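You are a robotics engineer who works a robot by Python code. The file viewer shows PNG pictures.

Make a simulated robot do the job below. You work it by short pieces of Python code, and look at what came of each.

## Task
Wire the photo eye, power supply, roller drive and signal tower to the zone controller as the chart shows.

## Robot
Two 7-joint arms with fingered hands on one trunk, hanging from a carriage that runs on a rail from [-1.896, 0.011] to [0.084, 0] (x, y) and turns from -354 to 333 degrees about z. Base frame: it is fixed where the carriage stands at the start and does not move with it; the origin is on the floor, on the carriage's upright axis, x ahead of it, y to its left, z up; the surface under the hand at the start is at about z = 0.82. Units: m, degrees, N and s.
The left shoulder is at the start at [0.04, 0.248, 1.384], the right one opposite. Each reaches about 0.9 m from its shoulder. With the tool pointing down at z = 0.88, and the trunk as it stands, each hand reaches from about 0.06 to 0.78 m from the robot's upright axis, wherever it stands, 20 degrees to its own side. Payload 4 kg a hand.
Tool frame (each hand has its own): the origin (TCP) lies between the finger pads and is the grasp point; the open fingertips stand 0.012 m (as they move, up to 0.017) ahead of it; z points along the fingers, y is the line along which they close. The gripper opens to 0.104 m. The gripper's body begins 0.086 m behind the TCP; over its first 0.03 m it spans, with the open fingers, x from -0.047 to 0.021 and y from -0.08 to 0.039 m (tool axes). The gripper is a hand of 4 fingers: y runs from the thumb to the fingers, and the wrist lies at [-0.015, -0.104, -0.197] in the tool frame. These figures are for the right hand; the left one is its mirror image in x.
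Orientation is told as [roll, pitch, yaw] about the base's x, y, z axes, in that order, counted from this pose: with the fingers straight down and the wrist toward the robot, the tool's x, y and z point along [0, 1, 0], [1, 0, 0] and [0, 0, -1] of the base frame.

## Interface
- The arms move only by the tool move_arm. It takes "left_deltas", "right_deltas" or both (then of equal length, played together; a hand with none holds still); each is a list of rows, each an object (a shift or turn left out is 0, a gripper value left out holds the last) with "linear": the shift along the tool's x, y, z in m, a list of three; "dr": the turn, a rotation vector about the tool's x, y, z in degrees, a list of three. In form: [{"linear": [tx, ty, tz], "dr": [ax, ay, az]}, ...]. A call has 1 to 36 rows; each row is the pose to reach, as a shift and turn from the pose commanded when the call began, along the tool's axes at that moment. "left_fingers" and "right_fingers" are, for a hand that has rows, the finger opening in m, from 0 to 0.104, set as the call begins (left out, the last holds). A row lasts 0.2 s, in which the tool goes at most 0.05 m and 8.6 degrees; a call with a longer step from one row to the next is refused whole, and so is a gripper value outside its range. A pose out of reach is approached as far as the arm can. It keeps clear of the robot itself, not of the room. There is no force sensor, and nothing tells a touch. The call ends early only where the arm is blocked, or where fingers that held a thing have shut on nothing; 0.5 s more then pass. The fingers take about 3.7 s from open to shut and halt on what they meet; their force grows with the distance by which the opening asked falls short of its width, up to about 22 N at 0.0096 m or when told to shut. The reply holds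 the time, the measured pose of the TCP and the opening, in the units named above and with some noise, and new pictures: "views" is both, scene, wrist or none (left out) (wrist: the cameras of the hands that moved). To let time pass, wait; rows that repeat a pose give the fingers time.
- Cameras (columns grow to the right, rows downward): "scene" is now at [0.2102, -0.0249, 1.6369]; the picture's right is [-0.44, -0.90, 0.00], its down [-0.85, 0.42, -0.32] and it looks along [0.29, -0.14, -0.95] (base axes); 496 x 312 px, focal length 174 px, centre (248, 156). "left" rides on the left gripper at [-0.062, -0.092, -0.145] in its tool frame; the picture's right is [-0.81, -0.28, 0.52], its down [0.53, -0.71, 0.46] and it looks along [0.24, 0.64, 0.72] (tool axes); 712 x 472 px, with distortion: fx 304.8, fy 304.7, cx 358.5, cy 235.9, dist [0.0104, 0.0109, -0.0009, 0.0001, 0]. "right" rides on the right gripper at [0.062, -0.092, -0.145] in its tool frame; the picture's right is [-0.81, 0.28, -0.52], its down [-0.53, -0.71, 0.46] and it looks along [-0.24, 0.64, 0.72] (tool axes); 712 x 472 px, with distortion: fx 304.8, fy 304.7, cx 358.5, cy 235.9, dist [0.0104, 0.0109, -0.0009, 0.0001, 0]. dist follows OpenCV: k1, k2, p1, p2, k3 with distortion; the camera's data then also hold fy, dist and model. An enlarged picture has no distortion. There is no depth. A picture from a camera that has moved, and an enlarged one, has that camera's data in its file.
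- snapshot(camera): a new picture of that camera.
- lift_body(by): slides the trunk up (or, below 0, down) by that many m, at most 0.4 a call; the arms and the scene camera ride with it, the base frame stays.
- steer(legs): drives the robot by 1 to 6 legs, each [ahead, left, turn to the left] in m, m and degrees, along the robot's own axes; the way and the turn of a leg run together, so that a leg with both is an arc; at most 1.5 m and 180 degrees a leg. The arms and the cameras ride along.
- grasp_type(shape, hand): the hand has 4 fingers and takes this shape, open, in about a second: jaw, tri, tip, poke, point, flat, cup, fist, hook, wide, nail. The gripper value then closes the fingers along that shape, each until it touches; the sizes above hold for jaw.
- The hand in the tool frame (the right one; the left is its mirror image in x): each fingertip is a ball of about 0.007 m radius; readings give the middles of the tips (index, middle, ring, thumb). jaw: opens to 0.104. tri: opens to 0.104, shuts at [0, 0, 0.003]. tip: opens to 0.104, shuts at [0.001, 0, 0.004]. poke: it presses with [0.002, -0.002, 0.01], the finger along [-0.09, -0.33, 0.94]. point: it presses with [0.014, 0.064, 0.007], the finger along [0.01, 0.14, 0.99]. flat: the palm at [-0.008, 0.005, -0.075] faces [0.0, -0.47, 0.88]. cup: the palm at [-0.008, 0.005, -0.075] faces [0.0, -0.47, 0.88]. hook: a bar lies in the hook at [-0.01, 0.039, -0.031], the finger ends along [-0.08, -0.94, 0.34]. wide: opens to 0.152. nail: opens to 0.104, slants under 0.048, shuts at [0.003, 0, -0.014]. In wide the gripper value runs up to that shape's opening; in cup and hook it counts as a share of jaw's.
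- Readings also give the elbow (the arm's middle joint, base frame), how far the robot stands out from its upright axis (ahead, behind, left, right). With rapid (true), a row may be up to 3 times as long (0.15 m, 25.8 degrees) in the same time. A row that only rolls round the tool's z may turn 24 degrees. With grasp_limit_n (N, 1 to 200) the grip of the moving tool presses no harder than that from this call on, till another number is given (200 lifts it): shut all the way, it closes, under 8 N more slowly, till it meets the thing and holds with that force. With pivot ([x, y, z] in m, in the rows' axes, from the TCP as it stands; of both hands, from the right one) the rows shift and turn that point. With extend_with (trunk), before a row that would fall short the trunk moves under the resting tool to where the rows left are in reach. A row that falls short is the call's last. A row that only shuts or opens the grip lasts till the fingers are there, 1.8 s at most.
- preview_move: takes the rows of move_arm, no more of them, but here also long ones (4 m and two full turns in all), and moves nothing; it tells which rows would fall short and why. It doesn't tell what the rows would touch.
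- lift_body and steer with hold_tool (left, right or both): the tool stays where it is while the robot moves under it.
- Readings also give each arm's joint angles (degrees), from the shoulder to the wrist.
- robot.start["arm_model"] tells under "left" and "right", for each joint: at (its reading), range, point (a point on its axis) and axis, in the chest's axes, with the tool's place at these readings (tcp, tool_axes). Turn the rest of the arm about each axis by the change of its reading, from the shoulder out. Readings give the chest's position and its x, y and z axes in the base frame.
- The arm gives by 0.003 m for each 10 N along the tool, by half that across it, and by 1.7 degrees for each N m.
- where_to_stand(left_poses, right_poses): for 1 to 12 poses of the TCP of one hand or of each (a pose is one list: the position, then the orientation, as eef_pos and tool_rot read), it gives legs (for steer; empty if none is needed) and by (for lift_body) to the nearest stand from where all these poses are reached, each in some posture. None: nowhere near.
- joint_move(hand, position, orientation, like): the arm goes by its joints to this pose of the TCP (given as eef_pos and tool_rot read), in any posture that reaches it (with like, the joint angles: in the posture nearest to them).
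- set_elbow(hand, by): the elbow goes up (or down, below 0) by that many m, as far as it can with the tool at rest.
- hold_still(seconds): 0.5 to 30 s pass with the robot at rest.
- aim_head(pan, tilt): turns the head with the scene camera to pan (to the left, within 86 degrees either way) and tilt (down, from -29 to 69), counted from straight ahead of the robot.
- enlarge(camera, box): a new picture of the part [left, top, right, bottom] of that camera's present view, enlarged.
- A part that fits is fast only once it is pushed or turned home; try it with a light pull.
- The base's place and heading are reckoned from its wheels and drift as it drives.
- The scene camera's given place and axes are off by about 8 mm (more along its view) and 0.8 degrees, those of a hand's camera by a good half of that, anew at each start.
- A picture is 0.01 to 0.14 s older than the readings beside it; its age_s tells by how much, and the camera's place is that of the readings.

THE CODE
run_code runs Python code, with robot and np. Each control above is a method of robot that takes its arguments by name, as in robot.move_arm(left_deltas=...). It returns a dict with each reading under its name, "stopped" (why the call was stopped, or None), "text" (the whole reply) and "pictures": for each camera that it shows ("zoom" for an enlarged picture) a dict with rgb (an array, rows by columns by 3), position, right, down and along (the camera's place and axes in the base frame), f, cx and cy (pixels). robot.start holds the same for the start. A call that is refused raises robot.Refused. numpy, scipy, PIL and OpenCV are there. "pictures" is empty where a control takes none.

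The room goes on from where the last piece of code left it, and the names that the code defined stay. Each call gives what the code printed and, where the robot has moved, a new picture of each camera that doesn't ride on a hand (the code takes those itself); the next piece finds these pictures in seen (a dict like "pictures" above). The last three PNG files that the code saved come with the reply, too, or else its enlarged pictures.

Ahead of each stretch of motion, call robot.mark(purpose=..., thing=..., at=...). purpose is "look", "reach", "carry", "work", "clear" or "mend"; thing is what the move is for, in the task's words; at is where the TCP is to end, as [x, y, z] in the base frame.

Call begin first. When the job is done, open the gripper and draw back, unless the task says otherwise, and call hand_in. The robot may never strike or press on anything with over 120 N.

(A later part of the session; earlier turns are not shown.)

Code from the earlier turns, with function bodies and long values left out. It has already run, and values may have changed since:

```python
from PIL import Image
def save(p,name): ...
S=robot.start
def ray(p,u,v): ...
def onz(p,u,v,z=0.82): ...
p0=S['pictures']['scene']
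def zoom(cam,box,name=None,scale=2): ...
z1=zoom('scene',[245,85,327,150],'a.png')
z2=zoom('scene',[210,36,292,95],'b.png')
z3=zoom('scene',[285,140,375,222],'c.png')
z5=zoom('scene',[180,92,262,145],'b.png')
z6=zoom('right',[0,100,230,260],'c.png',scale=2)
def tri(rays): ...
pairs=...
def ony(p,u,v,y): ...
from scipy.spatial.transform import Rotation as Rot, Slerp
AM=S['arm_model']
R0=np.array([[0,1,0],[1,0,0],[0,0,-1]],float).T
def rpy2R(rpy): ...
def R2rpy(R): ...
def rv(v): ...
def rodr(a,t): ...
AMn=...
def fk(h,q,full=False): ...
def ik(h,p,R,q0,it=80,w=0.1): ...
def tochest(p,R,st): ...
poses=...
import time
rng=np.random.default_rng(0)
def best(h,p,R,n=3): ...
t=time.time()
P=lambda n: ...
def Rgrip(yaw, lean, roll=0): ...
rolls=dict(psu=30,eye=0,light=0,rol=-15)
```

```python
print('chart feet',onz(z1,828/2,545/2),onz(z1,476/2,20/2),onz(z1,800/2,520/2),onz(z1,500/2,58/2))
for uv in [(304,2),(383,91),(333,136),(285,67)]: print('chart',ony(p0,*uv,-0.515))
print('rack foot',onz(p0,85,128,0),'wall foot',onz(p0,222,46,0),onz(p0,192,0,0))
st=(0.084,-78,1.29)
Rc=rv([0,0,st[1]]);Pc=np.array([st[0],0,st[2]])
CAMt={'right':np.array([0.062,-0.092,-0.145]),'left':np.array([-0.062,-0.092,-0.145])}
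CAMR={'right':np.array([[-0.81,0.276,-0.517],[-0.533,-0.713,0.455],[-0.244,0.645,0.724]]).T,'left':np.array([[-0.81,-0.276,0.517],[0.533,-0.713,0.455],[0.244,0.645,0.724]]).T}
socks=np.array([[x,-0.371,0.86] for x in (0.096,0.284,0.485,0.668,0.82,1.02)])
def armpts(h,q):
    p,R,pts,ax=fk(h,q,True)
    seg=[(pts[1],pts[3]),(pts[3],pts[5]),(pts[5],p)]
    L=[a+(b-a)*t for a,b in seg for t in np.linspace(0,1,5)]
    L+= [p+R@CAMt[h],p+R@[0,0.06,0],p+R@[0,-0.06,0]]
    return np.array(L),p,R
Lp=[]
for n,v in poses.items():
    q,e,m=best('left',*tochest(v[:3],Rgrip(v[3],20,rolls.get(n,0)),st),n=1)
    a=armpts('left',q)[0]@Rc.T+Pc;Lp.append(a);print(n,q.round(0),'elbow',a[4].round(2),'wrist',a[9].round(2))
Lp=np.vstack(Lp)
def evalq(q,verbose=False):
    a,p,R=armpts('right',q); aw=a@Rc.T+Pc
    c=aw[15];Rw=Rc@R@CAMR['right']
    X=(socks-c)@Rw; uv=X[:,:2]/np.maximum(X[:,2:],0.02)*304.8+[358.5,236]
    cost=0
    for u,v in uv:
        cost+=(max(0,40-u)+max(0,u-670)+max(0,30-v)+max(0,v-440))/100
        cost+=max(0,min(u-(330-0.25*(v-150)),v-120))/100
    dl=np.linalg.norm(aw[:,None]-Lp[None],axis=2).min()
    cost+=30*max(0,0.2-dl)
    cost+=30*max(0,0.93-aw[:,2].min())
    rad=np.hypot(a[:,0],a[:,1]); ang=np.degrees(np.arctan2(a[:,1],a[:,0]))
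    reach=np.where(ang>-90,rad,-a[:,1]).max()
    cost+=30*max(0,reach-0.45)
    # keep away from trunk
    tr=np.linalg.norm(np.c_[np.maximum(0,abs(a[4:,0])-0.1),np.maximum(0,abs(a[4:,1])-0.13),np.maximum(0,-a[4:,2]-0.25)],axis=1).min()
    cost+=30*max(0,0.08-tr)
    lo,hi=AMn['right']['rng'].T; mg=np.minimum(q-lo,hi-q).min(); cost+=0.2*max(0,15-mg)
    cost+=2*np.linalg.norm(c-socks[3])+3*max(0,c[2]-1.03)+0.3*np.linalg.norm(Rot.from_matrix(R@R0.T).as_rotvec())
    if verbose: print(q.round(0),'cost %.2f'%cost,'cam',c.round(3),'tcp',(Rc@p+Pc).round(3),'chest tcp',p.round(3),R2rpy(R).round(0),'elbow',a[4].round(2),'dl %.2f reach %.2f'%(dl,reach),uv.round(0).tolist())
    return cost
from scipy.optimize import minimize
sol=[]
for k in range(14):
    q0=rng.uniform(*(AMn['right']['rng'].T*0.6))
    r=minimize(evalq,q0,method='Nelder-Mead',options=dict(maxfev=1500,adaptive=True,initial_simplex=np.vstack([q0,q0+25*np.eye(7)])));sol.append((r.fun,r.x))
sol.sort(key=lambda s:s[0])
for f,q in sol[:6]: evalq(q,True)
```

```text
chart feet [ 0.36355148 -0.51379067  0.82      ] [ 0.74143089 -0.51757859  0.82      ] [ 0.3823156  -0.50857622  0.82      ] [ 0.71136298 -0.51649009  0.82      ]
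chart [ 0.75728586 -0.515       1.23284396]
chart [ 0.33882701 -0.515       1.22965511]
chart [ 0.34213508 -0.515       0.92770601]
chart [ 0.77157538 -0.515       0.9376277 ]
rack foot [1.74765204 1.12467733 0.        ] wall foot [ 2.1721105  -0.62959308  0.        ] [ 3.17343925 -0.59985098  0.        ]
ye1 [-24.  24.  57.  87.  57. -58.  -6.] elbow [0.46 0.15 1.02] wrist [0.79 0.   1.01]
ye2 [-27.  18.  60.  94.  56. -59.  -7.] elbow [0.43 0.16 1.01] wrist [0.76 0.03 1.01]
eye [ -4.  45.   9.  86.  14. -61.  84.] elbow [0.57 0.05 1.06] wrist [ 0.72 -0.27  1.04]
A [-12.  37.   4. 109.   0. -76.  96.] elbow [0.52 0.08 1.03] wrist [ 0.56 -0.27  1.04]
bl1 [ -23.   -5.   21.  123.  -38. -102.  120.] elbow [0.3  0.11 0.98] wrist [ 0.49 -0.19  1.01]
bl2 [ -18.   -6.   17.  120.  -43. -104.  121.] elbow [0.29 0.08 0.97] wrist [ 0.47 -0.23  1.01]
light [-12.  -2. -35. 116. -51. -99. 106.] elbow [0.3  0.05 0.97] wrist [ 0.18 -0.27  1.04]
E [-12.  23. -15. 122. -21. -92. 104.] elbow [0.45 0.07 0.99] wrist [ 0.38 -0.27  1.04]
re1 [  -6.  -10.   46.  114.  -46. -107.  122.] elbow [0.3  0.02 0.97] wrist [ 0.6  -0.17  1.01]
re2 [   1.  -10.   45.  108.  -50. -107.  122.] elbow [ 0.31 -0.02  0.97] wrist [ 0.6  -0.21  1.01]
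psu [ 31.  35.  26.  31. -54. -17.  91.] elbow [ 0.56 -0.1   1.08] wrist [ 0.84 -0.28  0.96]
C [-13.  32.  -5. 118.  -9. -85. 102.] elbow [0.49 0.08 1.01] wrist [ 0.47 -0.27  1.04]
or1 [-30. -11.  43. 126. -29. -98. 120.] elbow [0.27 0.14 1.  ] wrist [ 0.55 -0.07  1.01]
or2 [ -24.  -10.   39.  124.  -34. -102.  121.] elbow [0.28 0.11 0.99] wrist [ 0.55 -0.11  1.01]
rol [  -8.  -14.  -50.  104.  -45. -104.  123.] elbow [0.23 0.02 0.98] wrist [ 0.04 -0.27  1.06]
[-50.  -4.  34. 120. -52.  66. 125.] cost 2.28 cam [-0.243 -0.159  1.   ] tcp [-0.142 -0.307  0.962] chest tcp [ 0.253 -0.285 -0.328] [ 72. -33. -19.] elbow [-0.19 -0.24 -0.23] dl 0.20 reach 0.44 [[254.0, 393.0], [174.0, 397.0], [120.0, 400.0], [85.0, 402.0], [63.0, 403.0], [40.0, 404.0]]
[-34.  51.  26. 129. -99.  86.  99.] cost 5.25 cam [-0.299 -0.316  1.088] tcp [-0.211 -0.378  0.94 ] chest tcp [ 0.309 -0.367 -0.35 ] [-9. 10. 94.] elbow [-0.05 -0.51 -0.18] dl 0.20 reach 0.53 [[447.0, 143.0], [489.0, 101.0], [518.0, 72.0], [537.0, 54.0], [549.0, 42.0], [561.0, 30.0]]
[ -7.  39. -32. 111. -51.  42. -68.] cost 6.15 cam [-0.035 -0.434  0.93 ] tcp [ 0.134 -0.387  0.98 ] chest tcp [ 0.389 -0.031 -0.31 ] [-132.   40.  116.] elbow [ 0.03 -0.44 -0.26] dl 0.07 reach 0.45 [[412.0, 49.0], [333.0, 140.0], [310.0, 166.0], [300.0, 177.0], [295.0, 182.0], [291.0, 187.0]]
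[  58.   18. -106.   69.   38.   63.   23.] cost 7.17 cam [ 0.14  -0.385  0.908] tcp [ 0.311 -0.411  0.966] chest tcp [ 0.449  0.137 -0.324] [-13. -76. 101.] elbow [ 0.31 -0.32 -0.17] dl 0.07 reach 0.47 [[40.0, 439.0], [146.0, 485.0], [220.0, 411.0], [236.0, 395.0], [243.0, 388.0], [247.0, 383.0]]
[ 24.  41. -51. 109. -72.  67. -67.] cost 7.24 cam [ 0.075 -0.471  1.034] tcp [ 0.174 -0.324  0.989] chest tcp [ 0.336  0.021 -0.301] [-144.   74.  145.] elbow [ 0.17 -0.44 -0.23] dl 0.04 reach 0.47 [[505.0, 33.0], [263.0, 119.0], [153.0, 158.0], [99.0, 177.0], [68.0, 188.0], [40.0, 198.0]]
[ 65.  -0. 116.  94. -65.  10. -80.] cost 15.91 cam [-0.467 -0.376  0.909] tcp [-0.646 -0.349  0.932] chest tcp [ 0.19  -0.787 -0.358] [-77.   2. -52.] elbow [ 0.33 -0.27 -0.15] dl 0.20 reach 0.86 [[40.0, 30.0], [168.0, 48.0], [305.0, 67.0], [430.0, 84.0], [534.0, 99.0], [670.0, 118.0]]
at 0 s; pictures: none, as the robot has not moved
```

```python
print('tower top',ony(z3,240,41,-0.40),ony(z3,240,41,-0.395),'feet',onz(z3,304/2,135/2),onz(z3,376/2,248/2))
def evalq(q,verbose=False):
    a,p,R=armpts('right',q); aw=a@Rc.T+Pc
    c=aw[15];Rw=Rc@R@CAMR['right']
    X=(socks-c)@Rw; uv=X[:,:2]/np.maximum(X[:,2:],0.02)*304.8+[358.5,236]
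    cost=0
    for u,v in uv:
        cost+=(max(0,60-u)+max(0,u-670)+max(0,30-v)+max(0,v-410))/100
        cost+=max(0,min(u-(330-0.25*(v-150)),v-120))/100
    dl=np.linalg.norm(aw[:,None]-Lp[None],axis=2).min()
    cost+=30*max(0,0.2-dl)
    cost+=30*max(0,0.99-aw[:,2].min())
    rad=np.hypot(a[:,0],a[:,1]); ang=np.degrees(np.arctan2(a[:,1],a[:,0]))
    reach=np.where(ang>-90,rad,-a[:,1]).max()
    cost+=30*max(0,reach-0.41)
    tr=np.linalg.norm(np.c_[np.maximum(0,abs(a[4:,0])-0.1),np.maximum(0,abs(a[4:,1])-0.13),np.maximum(0,-a[4:,2]-0.25)],axis=1).min()
    cost+=30*max(0,0.09-tr)
    lo,hi=AMn['right']['rng'].T; mg=np.minimum(q-lo,hi-q).min(); cost+=0.2*max(0,10-mg)
    cost+=2*np.linalg.norm(c-socks[3])+3*max(0,c[2]-1.05)+0.3*np.linalg.norm(Rot.from_matrix(R@R0.T).as_rotvec())
    if verbose: print(q.round(0),'cost %.2f'%cost,'cam',c.round(3),'tcp',(Rc@p+Pc).round(3),'chest tcp',p.round(3),R2rpy(R).round(0),'elbow',a[4].round(2),'dl %.2f reach %.2f tr %.2f'%(dl,reach,tr),uv.round(0).tolist())
    return cost
sol2=[]
for k in range(5):
    q0=sol[0][1]+rng.normal(0,10,7)
    r=minimize(evalq,q0,method='Nelder-Mead',options=dict(maxfev=2500,adaptive=True,initial_simplex=np.vstack([q0,q0+15*np.eye(7)])));sol2.append((r.fun,r.x))
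sol2.sort(key=lambda s:s[0])
for f,q in sol2: evalq(q,True)
r=robot.snapshot(camera='scene'); print(r.keys(), r['text'])
for k in range(4): 
    r=robot.snapshot(camera='right'); print(r['pictures']['right']['position'],r['pictures']['right']['along'])
```

```text
tower top [ 0.28320115 -0.4         1.01669384] [ 0.28222807 -0.395       1.02496105] feet [ 0.32657213 -0.39544418  0.82      ] [ 0.24266674 -0.39577976  0.82      ]
[-56. -13.  42. 134. -63.  68. 148.] cost 3.15 cam [-0.248 -0.138  1.078] tcp [-0.151 -0.274  1.007] chest tcp [ 0.22  -0.287 -0.283] [ 71. -18. -20.] elbow [-0.21 -0.2  -0.2 ] dl 0.20 reach 0.43 tr 0.13 [[287.0, 379.0], [209.0, 390.0], [151.0, 398.0], [112.0, 403.0], [87.0, 406.0], [60.0, 410.0]]
[-56. -13.  45. 134. -57.  73. 133.] cost 3.28 cam [-0.253 -0.116  1.074] tcp [-0.154 -0.26   1.022] chest tcp [ 0.205 -0.287 -0.268] [ 64. -32. -14.] elbow [-0.21 -0.2  -0.2 ] dl 0.20 reach 0.44 tr 0.13 [[278.0, 386.0], [201.0, 378.0], [145.0, 372.0], [109.0, 368.0], [85.0, 365.0], [60.0, 363.0]]
[-56. -13.  45. 132. -51.  76. 123.] cost 3.31 cam [-0.256 -0.103  1.059] tcp [-0.155 -0.253  1.029] chest tcp [ 0.198 -0.287 -0.261] [ 64. -41. -13.] elbow [-0.21 -0.2  -0.2 ] dl 0.20 reach 0.44 tr 0.13 [[275.0, 409.0], [198.0, 395.0], [143.0, 385.0], [107.0, 379.0], [84.0, 374.0], [60.0, 370.0]]
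[-56. -13.  43. 132. -52.  73. 128.] cost 3.31 cam [-0.252 -0.114  1.064] tcp [-0.155 -0.264  1.025] chest tcp [ 0.208 -0.289 -0.265] [ 67. -36. -17.] elbow [-0.21 -0.2  -0.2 ] dl 0.20 reach 0.43 tr 0.13 [[274.0, 410.0], [194.0, 403.0], [136.0, 398.0], [97.0, 395.0], [73.0, 393.0], [47.0, 391.0]]
[-56. -13.  43. 134. -64.  70. 145.] cost 3.33 cam [-0.247 -0.134  1.075] tcp [-0.149 -0.268  0.999] chest tcp [ 0.214 -0.283 -0.291] [ 68. -20. -17.] elbow [-0.21 -0.2  -0.2 ] dl 0.20 reach 0.43 tr 0.13 [[284.0, 361.0], [206.0, 367.0], [149.0, 371.0], [111.0, 374.0], [86.0, 376.0], [60.0, 378.0]]
dict_keys(['stopped', 'text', 'taken', 'pictures']) taken
[ 0.3912 -0.3335  1.3194] [ 0.6437 -0.2438 -0.7255]
[ 0.3912 -0.3335  1.3194] [ 0.6437 -0.2438 -0.7255]
[ 0.3912 -0.3335  1.3194] [ 0.6437 -0.2438 -0.7255]
[ 0.3912 -0.3335  1.3194] [ 0.6437 -0.2438 -0.7255]
at 0 s; pictures: none, as the robot has not moved
```

```python
import inspect
state=dict(S)
cmd={h:(np.array(S[h+'_eef_pos'],float),rpy2R(S[h+'_tool_rot'])) for h in ('left','right')}
def upd(r):
    for k,v in r.items():
        if k not in('pictures','text'): state[k]=v
def meas(h): return np.array(state[h+'_eef_pos'],float),rpy2R(state[h+'_tool_rot'])
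def show(h='left'):
    print('t',state['time_s'],h,state[h+'_eef_pos'],state[h+'_tool_rot'],'gap',state[h+'_finger_gap'],'q',state[h+'_joint angles'],'elbow',state[h+'_elbow'],'chest',state['chest position'],'stopped',state['stopped'])
def path(start,wps,step=0.04,astep=7.0,n=None,smooth=0):
    P=[start]+list(wps)
    L=[max(np.linalg.norm(b[0]-a[0])/step,np.degrees(Rot.from_matrix(a[1].T@b[1]).magnitude())/astep,1e-6) for a,b in zip(P,P[1:])]
    s=np.r_[0,np.cumsum(L)]
    n=n or max(1,int(np.ceil(s[-1])))
    ts=np.linspace(0,s[-1],n+1)
    pos=np.array([np.interp(ts,s,[p[0][i] for p in P]) for i in range(3)]).T
    for k in range(smooth): pos[1:-1]=0.5*pos[1:-1]+0.25*(pos[:-2]+pos[2:])
    Rs=Slerp(s,Rot.from_matrix([p[1] for p in P]))(np.clip(ts,0,s[-1])).as_matrix()
    return list(zip(pos[1:],Rs[1:]))
def rows(start,pth):
    p0_,R0_=start
    return [dict(linear=(R0_.T@(p-p0_)).round(5).tolist(),dr=np.degrees(Rot.from_matrix(R0_.T@R).as_rotvec()).round(3).tolist()) for p,R in pth]
for pr,rr in [([0.27,-0.31,-0.28],[68,-30,-17]),([0.25,-0.33,-0.28],[68,-30,-17])]:
    q,e,m=ik('right',np.array(pr),rpy2R(rr),sol[0][1]);print(e,m);evalq(q,True)
Rgoal=(np.array([0.26,-0.32,1.3845-0.28]),rpy2R([68,-30,-17]))
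# left: above the yellow plugs once the trunk has turned and sunk
pl,Rl=tochest([0.80,-0.075,1.02],Rgrip(-28,20),st);Lgoal=(pl+[0,0,1.3845],Rl);print(Lgoal[0],R2rpy(Rl))
pa=path(cmd['left'],[Lgoal],n=16);pb=path(cmd['right'],[Rgoal],n=16)
print(len(path(cmd['left'],[Lgoal])),len(path(cmd['right'],[Rgoal])))
r=robot.preview_move(left_deltas=rows(cmd['left'],pa),right_deltas=rows(cmd['right'],pb));print(r)
```

```text
3.6063011844093227e-16 12.878433826358915
[-53.   4.  37. 128. -52.  58. 134.] cost 4.98 cam [-0.262 -0.184  1.061] tcp [-0.163 -0.329  1.01 ] chest tcp [ 0.27 -0.31 -0.28] [ 68. -30. -17.] elbow [-0.2  -0.29 -0.21] dl 0.21 reach 0.47 tr 0.19 [[239.0, 425.0], [161.0, 417.0], [107.0, 411.0], [72.0, 407.0], [50.0, 405.0], [27.0, 402.0]]
4.421574479635575e-16 13.064895228798491
[-53.   1.  42. 126. -51.  63. 135.] cost 5.22 cam [-0.286 -0.168  1.061] tcp [-0.187 -0.313  1.01 ] chest tcp [ 0.25 -0.33 -0.28] [ 68. -30. -17.] elbow [-0.2  -0.28 -0.21] dl 0.24 reach 0.48 tr 0.18 [[237.0, 414.0], [163.0, 408.0], [111.0, 404.0], [77.0, 401.0], [55.0, 400.0], [32.0, 398.0]]
[0.22222584 0.68476031 1.1145    ] [-2.00000000e+01 -1.27222187e-14  5.00000000e+01]
12 11
{'stopped': None, 'text': 'every row is in reach\nleft fingertips at the last pose, as now bent (base frame): [[0.265, 0.725, 1.114], [0.254, 0.736, 1.107], [0.241, 0.748, 1.105], [0.185, 0.64, 1.113]]\nright fingertips at the last pose, as now bent (base frame): [[0.307, -0.329, 1.138], [0.314, -0.337, 1.124], [0.318, -0.349, 1.112], [0.211, -0.303, 1.075]]', 'every row is in reach': '', 'left fingertips at the last pose, as now bent (base frame)': [[0.265, 0.725, 1.114], [0.254, 0.736, 1.107], [0.241, 0.748, 1.105], [0.185, 0.64, 1.113]], 'right fingertips at the last pose, as now bent (base frame)': [[0.307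, -0.329, 1.138], [0.314, -0.337, 1.124], [0.318, -0.349, 1.112], [0.211, -0.303, 1.075]], 'pictures': {}}
at 0 s; pictures: scene
```

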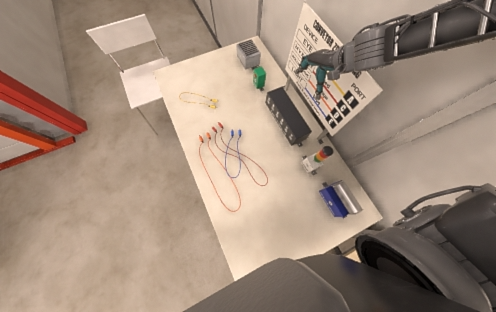

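```python
def move(left=None,right=None,lf=None,rf=None,n=None,step=0.04,astep=7.0,smooth=0,preview=True,**kw):
    goals={h:g for h,g in (('left',left),('right',right)) if g is not None}
    n=n or max(len(path(cmd[h],g,step,astep)) for h,g in goals.items())
    args={h+'_deltas':rows(cmd[h],path(cmd[h],g,step,astep,n=n,smooth=smooth)) for h,g in goals.items()}
    if preview:
        t=robot.preview_move(**args)['text']
        if not t.startswith('every row is in reach'):
            print('NOT MOVED:',t);raise RuntimeError('preview')
    if lf is not None: args['left_fingers']=lf
    if rf is not None: args['right_fingers']=rf
    r=robot.move_arm(**args,**kw);upd(r)
    for h,g in goals.items():
        cmd[h]=(np.array(g[-1][0],float),np.array(g[-1][1]))
        p,R=meas(h);show(h);print('   err mm',((p-cmd[h][0])*1000).round(1),'deg',np.degrees(Rot.from_matrix(R@cmd[h][1].T).as_rotvec()).round(2))
    if r['stopped']: print(r['text'])
    return r
robot.mark(purpose='reach',thing='yellow lead, first plug',at=[0.80,-0.10,0.83])
r=robot.grasp_type(shape='tip',hand='left');upd(r);print(r['text'])
r=move(left=[(np.array([0.65,0.32,1.225]),Rgrip(-9,7))],right=[(np.array([0.445,-0.315,1.174]),R0)],n=4)
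print(state['stands out'])
r=robot.snapshot(camera='left'); save(r['pictures']['left'],'a.png')
```

```text
time_s: 0.9
left_eef_pos: [0.6152, 0.4746, 1.2849]
left_tool_rot: [0.0, 0.0, 0.0]
left_finger_gap: 0.1027
left_shape: tip
left_fingertips: [[-0.0011, 0.0582, 0.003], [0.0085, -0.0044, -0.0418], [0.0255, -0.0083, -0.0507], [-0.0001, -0.0593, 0.0025]]
left_joint angles: [53.1, 53.6, -17.3, 85.4, 55.2, -89.4, 6.4]
left_elbow: [0.2186, 0.5036, 1.2864]
right_eef_pos: [0.4826, -0.3954, 1.174]
right_tool_rot: [0.0, -0.1, 0.0]
right_finger_gap: 0.1037
right_shape: jaw
right_fingertips: [[0.0056, 0.0571, 0.0029], [-0.0115, 0.0591, 0.0046], [-0.028, 0.0591, 0.0004], [0.0, -0.0588, 0.0019]]
right_joint angles: [-15.8, 146.7, -15.6, 123.5, 63.9, -6.7, 80.3]
right_elbow: [0.139, -0.433, 1.6324]
trunk travel left (down, up): [-0.506, 0.257]
robot x, y, heading: [-0.0029, -0.0032, 0.0]
stands out: [0.683, 0.094, 0.579, 0.505]
chest position: [-0.0011, 0.0008, 1.3845]
chest axes: [[1.0, 0.0, 0.0], [0.0, 1.0, 0.0], [0.0, 0.0, 1.0]]
head pan, tilt: [-26.4, 71.2]
t 2.2 left [0.6506, 0.3203, 1.227] [-7.0, 0.2, -9.1] gap 0.1038 q [51.3, 40.6, -23.2, 87.7, 53.6, -85.1, 12.1] elbow [0.2567, 0.4501, 1.2471] chest [-0.0011, 0.001, 1.3844] stopped None
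   err mm [0.6 0.3 2. ] deg [ 0.03  0.2  -0.1 ]
t 2.2 right [0.4454, -0.315, 1.1725] [0.0, -0.1, 0.0] gap 0.1037 q [-11.5, 131.7, -3.7, 136.0, 60.1, -30.9, 81.7] elbow [0.113, -0.4928, 1.5883] chest [-0.0011, 0.001, 1.3844] stopped None
   err mm [ 0.4  0.  -1.5] deg [ 0.  -0.1  0. ]
[0.717, 0.094, 0.529, 0.574]
at 2 s; pictures: scene, a.png
```

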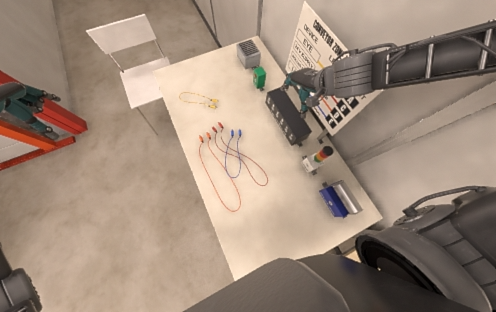

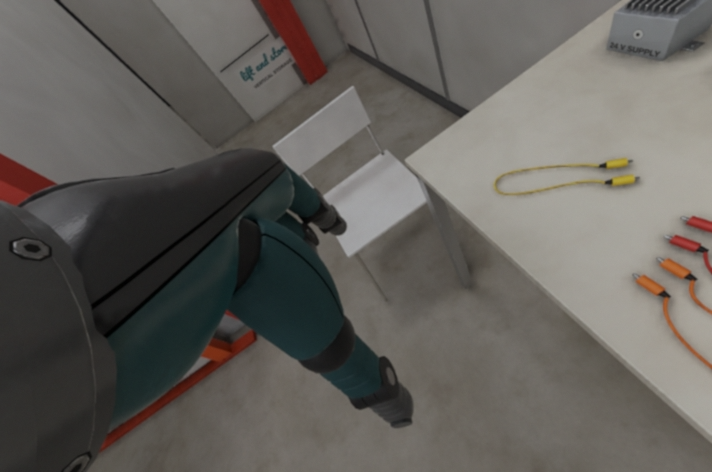

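```python
pl1=r['pictures']['left']
r=robot.snapshot(camera='right'); pr1=r['pictures']['right'];save(pr1,'a.png')
zw=zoom('left',[330,20,510,140],'b.png',1)
zs=zoom('scene',[300,60,496,240],'c.png',2)
```

```text
at 2 s; pictures: a.png, b.png, c.png
```

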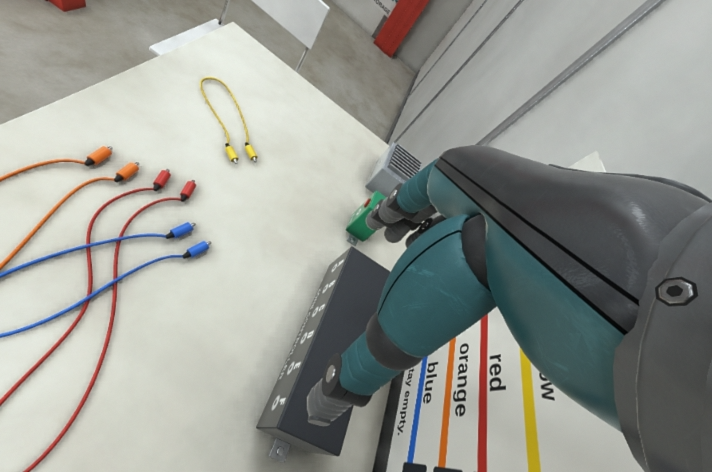

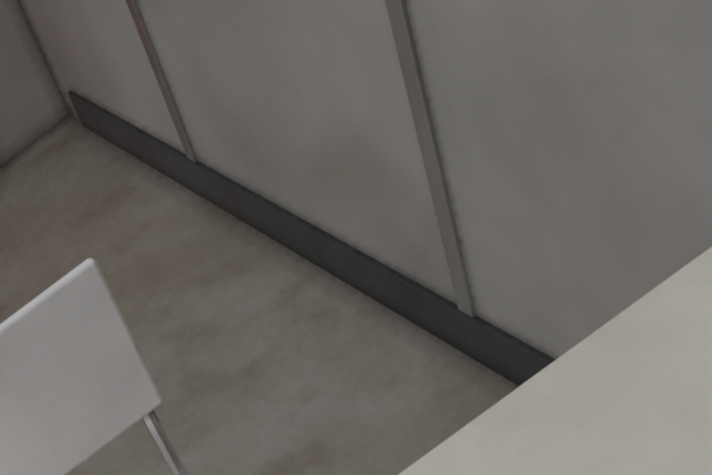

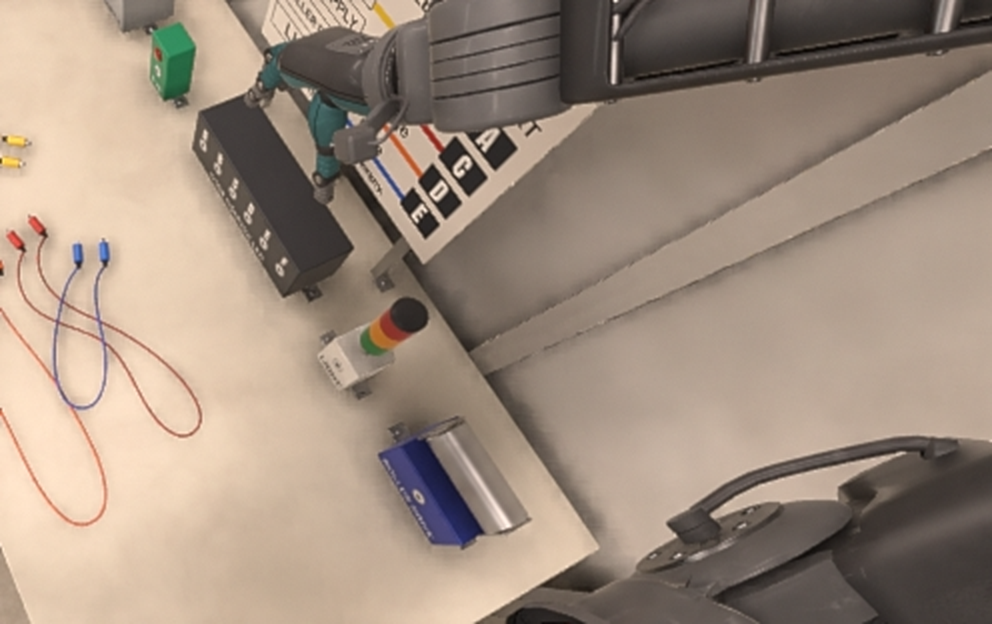

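```python
for uv in [(82,125),(300,254),(517,384)]: print(onz(zw,*uv,0))
q=np.array(state['right_joint angles'])
def worst(p,R):
    w=np.array(p)+R@[-0.015,-0.104,-0.197]; s=np.array([0.04,-0.2483,1.3845]);d=np.linalg.norm(w-s);u=(w-s)/d
    a=(0.326**2-0.353**2+d*d)/(2*d);r_=np.sqrt(0.326**2-a*a)
    return round(d,3),round((s+a*u)[1]-r_*np.sqrt(1-u[1]**2),3)
for p in [(0.445,-0.315,1.174),(0.445,-0.25,1.174),(0.445,-0.2,1.174),(0.445,-0.15,1.174),(0.445,-0.1,1.174),(0.445,-0.05,1.174)]: print(p,worst(p,R0))
for f in (robot.set_elbow,robot.steer,robot.joint_move,robot.move_arm): print(inspect.signature(f), f.__doc__)
```

```text
[ 3.90192343 -0.58744496  0.        ]
[ 2.78206    -0.59160367  0.        ]
[ 2.08217124 -0.59180318  0.        ]
(0.445, -0.315, 1.174) (np.float64(0.312), np.float64(-0.571))
(0.445, -0.25, 1.174) (np.float64(0.302), np.float64(-0.557))
(0.445, -0.2, 1.174) (np.float64(0.303), np.float64(-0.536))
(0.445, -0.15, 1.174) (np.float64(0.313), np.float64(-0.504))
(0.445, -0.1, 1.174) (np.float64(0.329), np.float64(-0.463))
(0.445, -0.05, 1.174) (np.float64(0.353), np.float64(-0.417))
(**given) None
(**given) None
(**given) None
(**given) None
at 2 s; pictures: none, as the robot has not moved
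```

```python
qs=np.array(state['right_joint angles'])
def evalq2(q,verbose=False):
    a,p,R=armpts('right',q); aw=a@Rc.T+Pc
    c=aw[15];Rw=Rc@R@CAMR['right']
    X=(socks-c)@Rw; uv=X[:,:2]/np.maximum(X[:,2:],0.02)*304.8+[358.5,236]
    cost=0
    for u,v in uv:
        cost+=(max(0,40-u)+max(0,u-670)+max(0,40-v)+max(0,v-430))/100
        cost+=max(0,min(u-(340-0.25*(v-150)),v-120))/100
    dl=np.linalg.norm(aw[:,None]-Lp[None],axis=2).min()
    cost+=30*max(0,0.17-dl)
    cost+=30*max(0,0.98-aw[:,2].min())
    th=np.r_[[0.08]*7,[0.06]*5,[0.05,0.04,0.03],[0.03,0.04,0.02]]
    rad=np.hypot(a[:,0],a[:,1]); ang=np.degrees(np.arctan2(a[:,1],a[:,0]))
    reach=(np.where(ang>-90,rad,-a[:,1])+th).max()
    cost+=60*max(0,reach-0.55)
    tr=np.linalg.norm(np.c_[np.maximum(0,abs(a[4:,0])-0.1),np.maximum(0,abs(a[4:,1])-0.13),np.maximum(0,-a[4:,2]-0.25)],axis=1).min()
    cost+=30*max(0,0.09-tr)
    lo,hi=AMn['right']['rng'].T; mg=np.minimum(q-lo,hi-q).min(); cost+=0.5*max(0,5-mg)
    cost+=2*np.linalg.norm(c-socks[3])+5*max(0,c[2]-1.05)+0.002*np.abs(q-qs).sum()+0.2*max(0,135-q[1])+10*max(0,-0.24-c[1])
    if verbose: print(q.round(0),'cost %.2f'%cost,'cam',c.round(3),'tcp',(Rc@p+Pc).round(3),'chest tcp',p.round(3),R2rpy(R).round(0),'elbow',a[4].round(2),'wrist',a[9].round(2),'dl %.2f reach %.2f tr %.2f'%(dl,reach,tr),uv.round(0).tolist())
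    return cost
sol3=[]
for k in range(10):
    q0=qs+rng.normal(0,1,7)*[15,3,25,15,50,40,50]+[0,10,0,-10,0,0,0]
    r=minimize(evalq2,q0,method='Nelder-Mead',options=dict(maxfev=2000,adaptive=True,initial_simplex=np.vstack([q0,q0+15*np.eye(7)])));sol3.append((r.fun,r.x))
sol3.sort(key=lambda s:s[0])
for f,q in sol3[:6]: evalq2(q,True)
```

```text
[-24. 141.  52. 139. 115. -23.   5.] cost 3.47 cam [ 0.04  -0.24   1.337] tcp [ 0.145 -0.332  1.219] chest tcp [ 0.338 -0.01  -0.071] [-13.  -6.  78.] elbow [ 0.17 -0.43  0.24] wrist [ 0.28 -0.13  0.11] dl 0.17 reach 0.54 tr 0.13 [[162.0, 429.0], [237.0, 301.0], [283.0, 223.0], [311.0, 176.0], [327.0, 148.0], [343.0, 120.0]]
[-11. 142.  23. 139.  53.  -1.  61.] cost 3.75 cam [-0.008 -0.306  1.304] tcp [ 0.096 -0.426  1.215] chest tcp [ 0.419 -0.077 -0.075] [-15. -18.  67.] elbow [ 0.12 -0.44  0.25] wrist [ 0.32 -0.21  0.08] dl 0.17 reach 0.53 tr 0.18 [[40.0, 430.0], [129.0, 275.0], [177.0, 190.0], [204.0, 142.0], [220.0, 115.0], [235.0, 88.0]]
[-14. 142.  17. 139.  32.  -2.  52.] cost 3.85 cam [-0.056 -0.335  1.252] tcp [ 0.052 -0.459  1.173] chest tcp [ 0.443 -0.127 -0.117] [-33.  -5.  82.] elbow [ 0.13 -0.44  0.25] wrist [ 0.33 -0.23  0.05] dl 0.17 reach 0.54 tr 0.21 [[40.0, 225.0], [170.0, 140.0], [241.0, 94.0], [281.0, 69.0], [303.0, 54.0], [325.0, 40.0]]
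[-15. 141.  16. 138.  15.  -1.  67.] cost 3.91 cam [-0.064 -0.343  1.245] tcp [ 0.046 -0.467  1.167] chest tcp [ 0.448 -0.134 -0.123] [-34.  -5.  82.] elbow [ 0.13 -0.45  0.24] wrist [ 0.34 -0.24  0.04] dl 0.17 reach 0.55 tr 0.22 [[40.0, 211.0], [173.0, 132.0], [244.0, 90.0], [283.0, 67.0], [306.0, 53.0], [328.0, 40.0]]
[ -9. 142. -25. 139.  -1.  15.  43.] cost 3.92 cam [-0.261 -0.321  1.163] tcp [-0.173 -0.412  1.031] chest tcp [ 0.349 -0.337 -0.259] [-22.  15.  94.] elbow [ 0.1  -0.46  0.24] wrist [ 0.29 -0.39 -0.05] dl 0.17 reach 0.55 tr 0.29 [[380.0, 141.0], [438.0, 104.0], [479.0, 79.0], [506.0, 62.0], [523.0, 51.0], [541.0, 40.0]]
[-14. 142. -43. 139.  70.  40.  33.] cost 4.00 cam [-0.23  -0.27   1.163] tcp [-0.152 -0.372  1.034] chest tcp [ 0.315 -0.308 -0.256] [ 19. -14.  30.] elbow [ 0.12 -0.47  0.23] wrist [ 0.23 -0.45 -0.11] dl 0.17 reach 0.56 tr 0.25 [[223.0, 244.0], [190.0, 173.0], [166.0, 124.0], [151.0, 91.0], [142.0, 71.0], [132.0, 49.0]]
at 2 s; pictures: none, as the robot has not moved
```

```python
qR=np.array([-14,143,-39,138,68,38,33.]);evalq2(qR,True)
p,R=fk('right',qR);pR=p+[0,0,1.3845]
for t in np.linspace(0,1,5):
    a=armpts('right',qs+(qR-qs)*t)[0];print(a[4].round(3),a[9].round(3),a[14].round(3))
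robot.mark(purpose='clear',thing='right hand, clear of chart and wall',at=pR.round(3).tolist())
r=robot.joint_move(hand='right',position=pR.round(4).tolist(),orientation=R2rpy(R).round(2).tolist(),like=qR.tolist());upd(r);print(r['text'])
r=robot.snapshot(camera='right'); pr2=r['pictures']['right'];save(pr2,'a.png')
zc=zoom('scene',[270,0,400,140],'b.png',2)
```

```text
[-14. 143. -39. 138.  68.  38.  33.] cost 5.07 cam [-0.226 -0.282  1.167] tcp [-0.146 -0.385  1.039] chest tcp [ 0.329 -0.305 -0.251] [ 15. -14.  36.] elbow [ 0.12 -0.46  0.23] wrist [ 0.25 -0.44 -0.1 ] dl 0.16 reach 0.57 tr 0.26 [[221.0, 238.0], [198.0, 163.0], [183.0, 111.0], [172.0, 78.0], [166.0, 57.0], [159.0, 35.0]]
[ 0.113 -0.492  0.204] [ 0.34  -0.33  -0.012] [ 0.445 -0.316 -0.21 ]
[ 0.116 -0.484  0.212] [ 0.325 -0.358 -0.043] [ 0.408 -0.306 -0.244]
[ 0.119 -0.476  0.219] [ 0.305 -0.387 -0.067] [ 0.374 -0.3   -0.261]
[ 0.121 -0.468  0.227] [ 0.278 -0.416 -0.085] [ 0.347 -0.299 -0.263]
[ 0.123 -0.459  0.234] [ 0.248 -0.444 -0.095] [ 0.329 -0.305 -0.251]
time_s: 4.4
left_eef_pos: [0.6504, 0.3202, 1.2269]
left_tool_rot: [-7.1, 0.1, -9.0]
left_finger_gap: 0.1038
left_shape: tip
left_fingertips: [[-0.0007, 0.0572, 0.0021], [0.009, -0.0039, -0.0459], [0.0245, -0.0072, -0.0545], [0.0006, -0.0599, 0.0021]]
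left_joint angles: [51.1, 40.7, -23.2, 87.9, 53.6, -85.0, 12.2]
left_elbow: [0.2547, 0.4484, 1.2477]
right_eef_pos: [0.3289, -0.3047, 1.1332]
right_tool_rot: [14.4, -14.1, 36.2]
right_finger_gap: 0.1037
right_shape: jaw
right_fingertips: [[0.0056, 0.0571, 0.0029], [-0.0115, 0.0591, 0.0046], [-0.028, 0.0591, 0.0004], [0.0, -0.0588, 0.0019]]
right_joint angles: [-11.3, 140.6, -39.7, 138.1, 65.2, 35.0, 34.8]
right_elbow: [0.1097, -0.4669, 1.6134]
trunk travel left (down, up): [-0.506, 0.257]
robot x, y, heading: [-0.0029, -0.0032, 0.0]
stands out: [0.717, 0.094, 0.529, 0.547]
chest position: [-0.001, 0.0008, 1.385]
chest axes: [[1.0, 0.0, 0.0001], [0.0, 1.0, 0.0], [-0.0001, 0.0, 1.0]]
head pan, tilt: [-26.4, 71.2]
at 4 s; pictures: scene, a.png, b.png
```

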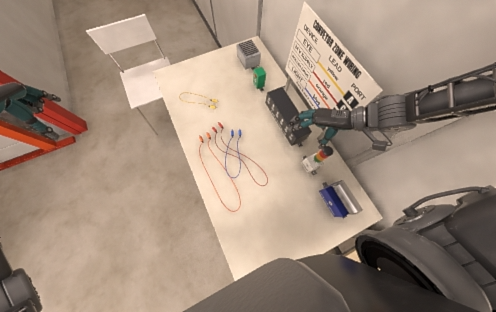

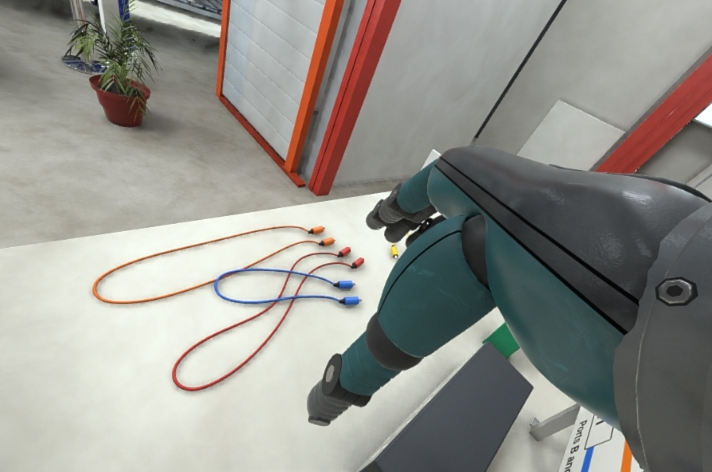

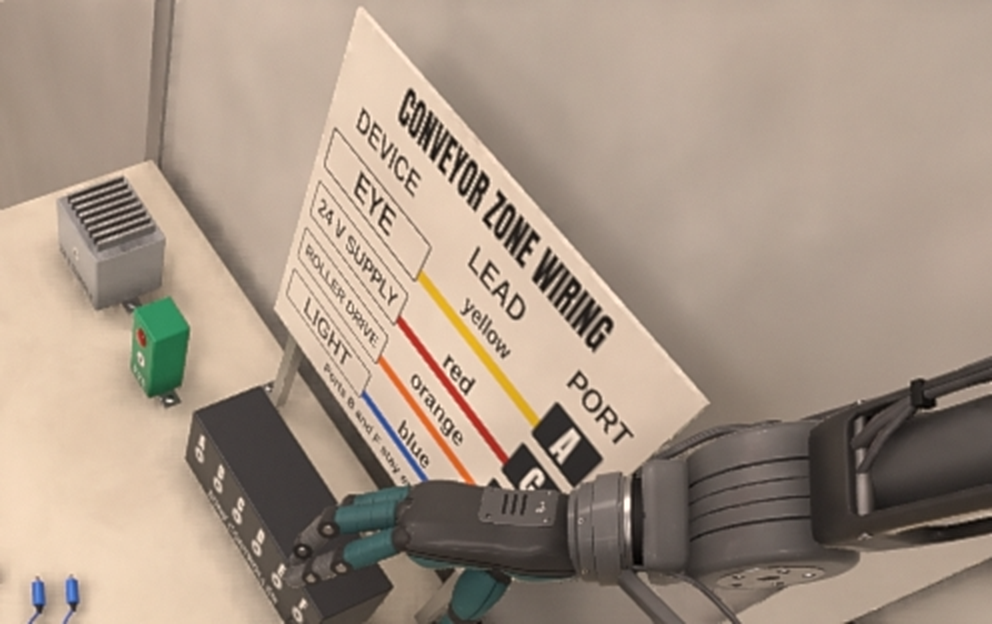

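```python
robot.mark(purpose='reach',thing='yellow lead, first plug',at=[0.80,-0.10,0.83])
r=robot.steer(legs=[[0,0,-27],[0.082*np.cos(np.radians(26.7)),0.082*np.sin(np.radians(26.7)),0]]);upd(r);print(r['text'])
r=robot.snapshot(camera='left'); pl2=r['pictures']['left'];save(pl2,'a.png')
```

```text
time_s: 7.4
left_eef_pos: [0.8055, -0.0118, 1.2259]
left_tool_rot: [-7.0, 0.1, -36.0]
left_finger_gap: 0.1039
left_shape: tip
left_fingertips: [[-0.0007, 0.0572, 0.0021], [0.009, -0.0039, -0.0459], [0.0245, -0.0072, -0.0545], [0.0006, -0.0599, 0.0021]]
left_joint angles: [51.1, 40.7, -23.2, 87.9, 53.6, -85.0, 12.2]
left_elbow: [0.511, 0.2838, 1.2473]
right_eef_pos: [0.2356, -0.4208, 1.1346]
right_tool_rot: [14.8, -14.7, 9.1]
right_finger_gap: 0.1037
right_shape: jaw
right_fingertips: [[0.0056, 0.0571, 0.0029], [-0.0115, 0.0591, 0.0046], [-0.028, 0.0591, 0.0004], [0.0, -0.0588, 0.0019]]
right_joint angles: [-11.4, 140.3, -39.8, 138.0, 65.0, 35.3, 34.9]
right_elbow: [-0.0353, -0.4701, 1.6133]
trunk travel left (down, up): [-0.506, 0.257]
robot x, y, heading: [0.0807, 0.0005, -27.0]
stands out: [0.717, 0.094, 0.529, 0.549]
chest position: [0.0803, -0.0014, 1.3848]
chest axes: [[0.8907, -0.4545, 0.0001], [0.4545, 0.8907, 0.0001], [-0.0001, 0.0, 1.0]]
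head pan, tilt: [-26.4, 71.2]
at 7 s; pictures: scene, a.png
```

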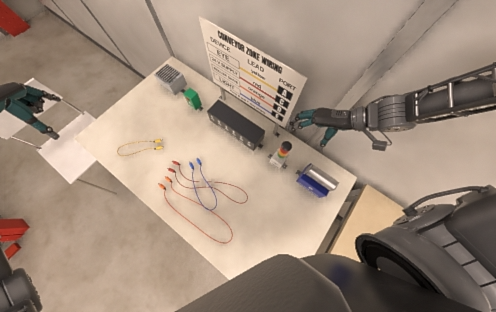

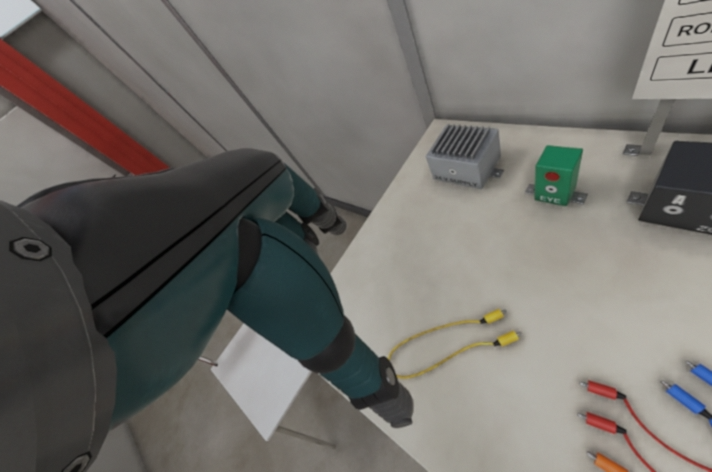

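```python
r=robot.steer(legs=[[0,0,-28]],hold_tool='left');upd(r);show('left');show('right');print(state['robot x, y, heading'],state['stands out'])
```

```text
t 12.0 left [0.8056, -0.0113, 1.2257] [-7.0, 0.0, -36.0] gap 0.1039 q [-9.7, 54.8, 45.1, 110.0, 59.8, -90.7, 13.2] elbow [0.5293, 0.2764, 1.2092] chest [0.0803, -0.0014, 1.3851] stopped None
t 12.0 right [0.0192, -0.4445, 1.1325] [14.8, -14.7, -18.8] gap 0.1037 q [-11.4, 140.2, -39.8, 138.0, 65.0, 35.2, 34.8] elbow [-0.2442, -0.3608, 1.614] chest [0.0803, -0.0014, 1.3851] stopped None
[0.0792, -0.0011, -55.0] [0.49, 0.094, 0.65, 0.549]
at 12 s; pictures: scene
```

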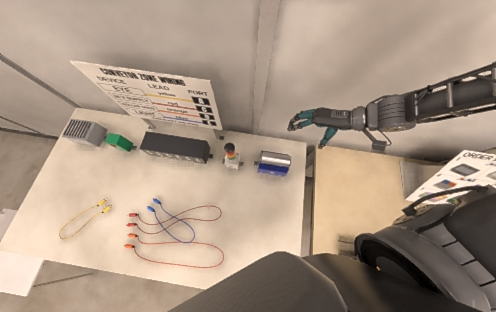

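```python
ps55=seen['scene']
r=robot.steer(legs=[[0,0,-23]],hold_tool='left');upd(r);show('left');show('right');print(state['robot x, y, heading'],state['stands out'])
if not r['stopped']:
    r=robot.lift_body(by=-0.095);upd(r);show('left');show('right')
    r=robot.aim_head(pan=50,tilt=62);upd(r);print(r['text'])
    r=robot.snapshot(camera='left'); pl3=r['pictures']['left'];save(pl3,'a.png')
    r=robot.snapshot(camera='right'); pr3=r['pictures']['right'];save(pr3,'b.png')
```

```text
t 15.8 left [0.8045, -0.0074, 1.2263] [-7.0, 0.3, -35.9] gap 0.1039 q [-23.9, 35.3, 89.9, 114.2, 55.3, -106.3, -2.9] elbow [0.5185, 0.1554, 1.1563] chest [0.0803, -0.0013, 1.3845] stopped None
t 15.8 right [-0.1466, -0.3869, 1.134] [14.6, -14.6, -41.6] gap 0.1037 q [-11.3, 140.3, -39.8, 138.0, 65.0, 35.3, 34.9] elbow [-0.3539, -0.2081, 1.6125] chest [0.0803, -0.0013, 1.3845] stopped None
[0.0758, 0.0018, -77.9] [0.405, 0.13, 0.77, 0.549]
t 17.5 left [0.805, -0.0075, 1.1323] [-6.9, 0.3, -35.9] gap 0.1039 q [-23.9, 35.3, 89.9, 114.2, 55.3, -106.3, -2.9] elbow [0.5172, 0.1573, 1.0604] chest [0.0792, -0.0007, 1.2893] stopped None
t 17.5 right [-0.1478, -0.3861, 1.038] [14.6, -14.6, -41.6] gap 0.1037 q [-11.4, 140.3, -39.8, 138.0, 65.0, 35.3, 34.9] elbow [-0.3588, -0.2085, 1.5161] chest [0.0792, -0.0007, 1.2893] stopped None
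time_s: 19.4
left_eef_pos: [0.8051, -0.0075, 1.1321]
left_tool_rot: [-6.9, 0.2, -35.8]
left_finger_gap: 0.1039
left_shape: tip
left_fingertips: [[-0.0007, 0.0572, 0.0021], [0.009, -0.0039, -0.0459], [0.0245, -0.0072, -0.0545], [0.0006, -0.0599, 0.0021]]
left_joint angles: [-23.9, 35.3, 89.9, 114.2, 55.3, -106.3, -2.9]
left_elbow: [0.5172, 0.1573, 1.0604]
right_eef_pos: [-0.1477, -0.3862, 1.0376]
right_tool_rot: [14.6, -14.6, -41.6]
right_finger_gap: 0.1037
right_shape: jaw
right_fingertips: [[0.0056, 0.0571, 0.0029], [-0.0115, 0.0591, 0.0046], [-0.028, 0.0591, 0.0004], [0.0, -0.0588, 0.0019]]
right_joint angles: [-11.4, 140.2, -39.7, 137.9, 65.0, 35.2, 34.9]
right_elbow: [-0.3588, -0.2085, 1.5161]
trunk travel left (down, up): [-0.411, 0.352]
robot x, y, heading: [0.0758, 0.0018, -77.9]
stands out: [0.405, 0.13, 0.77, 0.549]
chest position: [0.0793, -0.0006, 1.2892]
chest axes: [[0.212, -0.9773, 0.0], [0.9773, 0.212, 0.0], [0.0, 0.0, 1.0]]
head pan, tilt: [49.9, 62.0]
at 19 s; pictures: scene, a.png, b.png
```

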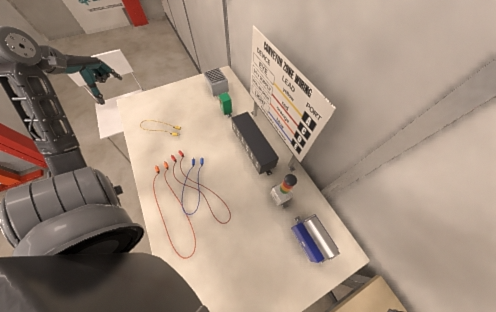

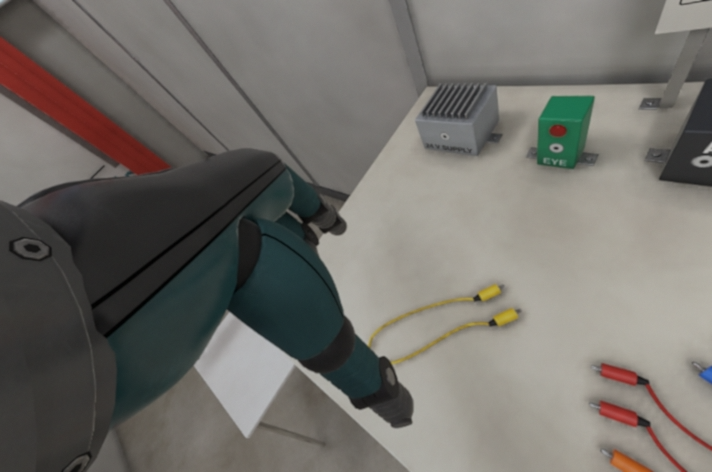

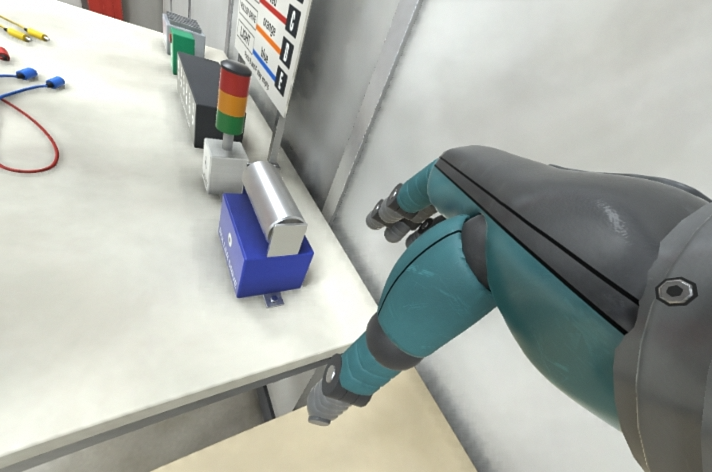

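```python
import cv2
def proj(p,X):
    X=np.atleast_2d(X)-p['position'];z=X@p['along']
    return np.c_[X@p['right']/z*p['f']+p['cx'],X@p['down']/z*p.get('fy',p['f'])+p['cy']]
def zat(cam,uv,mag=6):
    W,H=(496,312) if cam=='scene' else (712,472)
    w,h=W/mag/2,H/mag/2
    u=np.clip(uv[0],w,W-w);v=np.clip(uv[1],h,H-h)
    return robot.enlarge(camera=cam,box=[int(round(u-w)),int(round(v-h)),int(round(u+w)),int(round(v+h))])['pictures']['zoom']
def mosaic(ims,name,cols=2,size=(712,475)):
    ims=[cv2.resize(np.asarray(i['rgb'] if isinstance(i,dict) else i).astype('uint8'),size,interpolation=cv2.INTER_CUBIC) for i in ims]
    while len(ims)%cols: ims.append(np.zeros_like(ims[0]))
    Image.fromarray(np.vstack([np.hstack(ims[i:i+cols]) for i in range(0,len(ims),cols)])).save(name)
a=[zat('left',uv) for uv in [(445,135),(556,140),(700,161),(497,305)]]
mosaic(a,'a.png');print([(x['rgb'].shape,x['f'],x['cx'],x['cy']) for x in a],a[0]['position'],pl3['position'])
b=[zat('right',uv) for uv in [(175,50),(195,100),(210,165),(228,240)]]
mosaic(b,'b.png')
c=[zat('scene',(100,80),5),zat('scene',(218,92))];mosaic(c,'c.png',size=(744,468))
for h,p in (('left',pl3),('right',pr3)):
    P_,R_=meas(h);print(R_.T@(p['position']-P_),(R_.T@np.c_[p['right'],p['down'],p['along']]).T.round(4))
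```

```text
[((475, 712, 3), 1846.8, -166.3, 846.1), ((475, 712, 3), 1854.9, -832.7, 815.2), ((475, 712, 3), 1862.5, -1397.7, 685.4), ((475, 712, 3), 1855.5, -483.2, -182.9)] [0.7045 0.0092 1.2829] [0.7045 0.0092 1.2829]
[-0.06305208 -0.09188765 -0.14394786] [[-0.8094 -0.2774  0.5177]
 [ 0.5354 -0.7108  0.4563]
 [ 0.2413  0.6464  0.7239]]
[ 0.06175167 -0.09069742 -0.14554686] [[-0.811   0.2754 -0.5163]
 [-0.5323 -0.7137  0.4554]
 [-0.2431  0.644   0.7253]]
at 19 s; pictures: a.png, b.png, c.png
```

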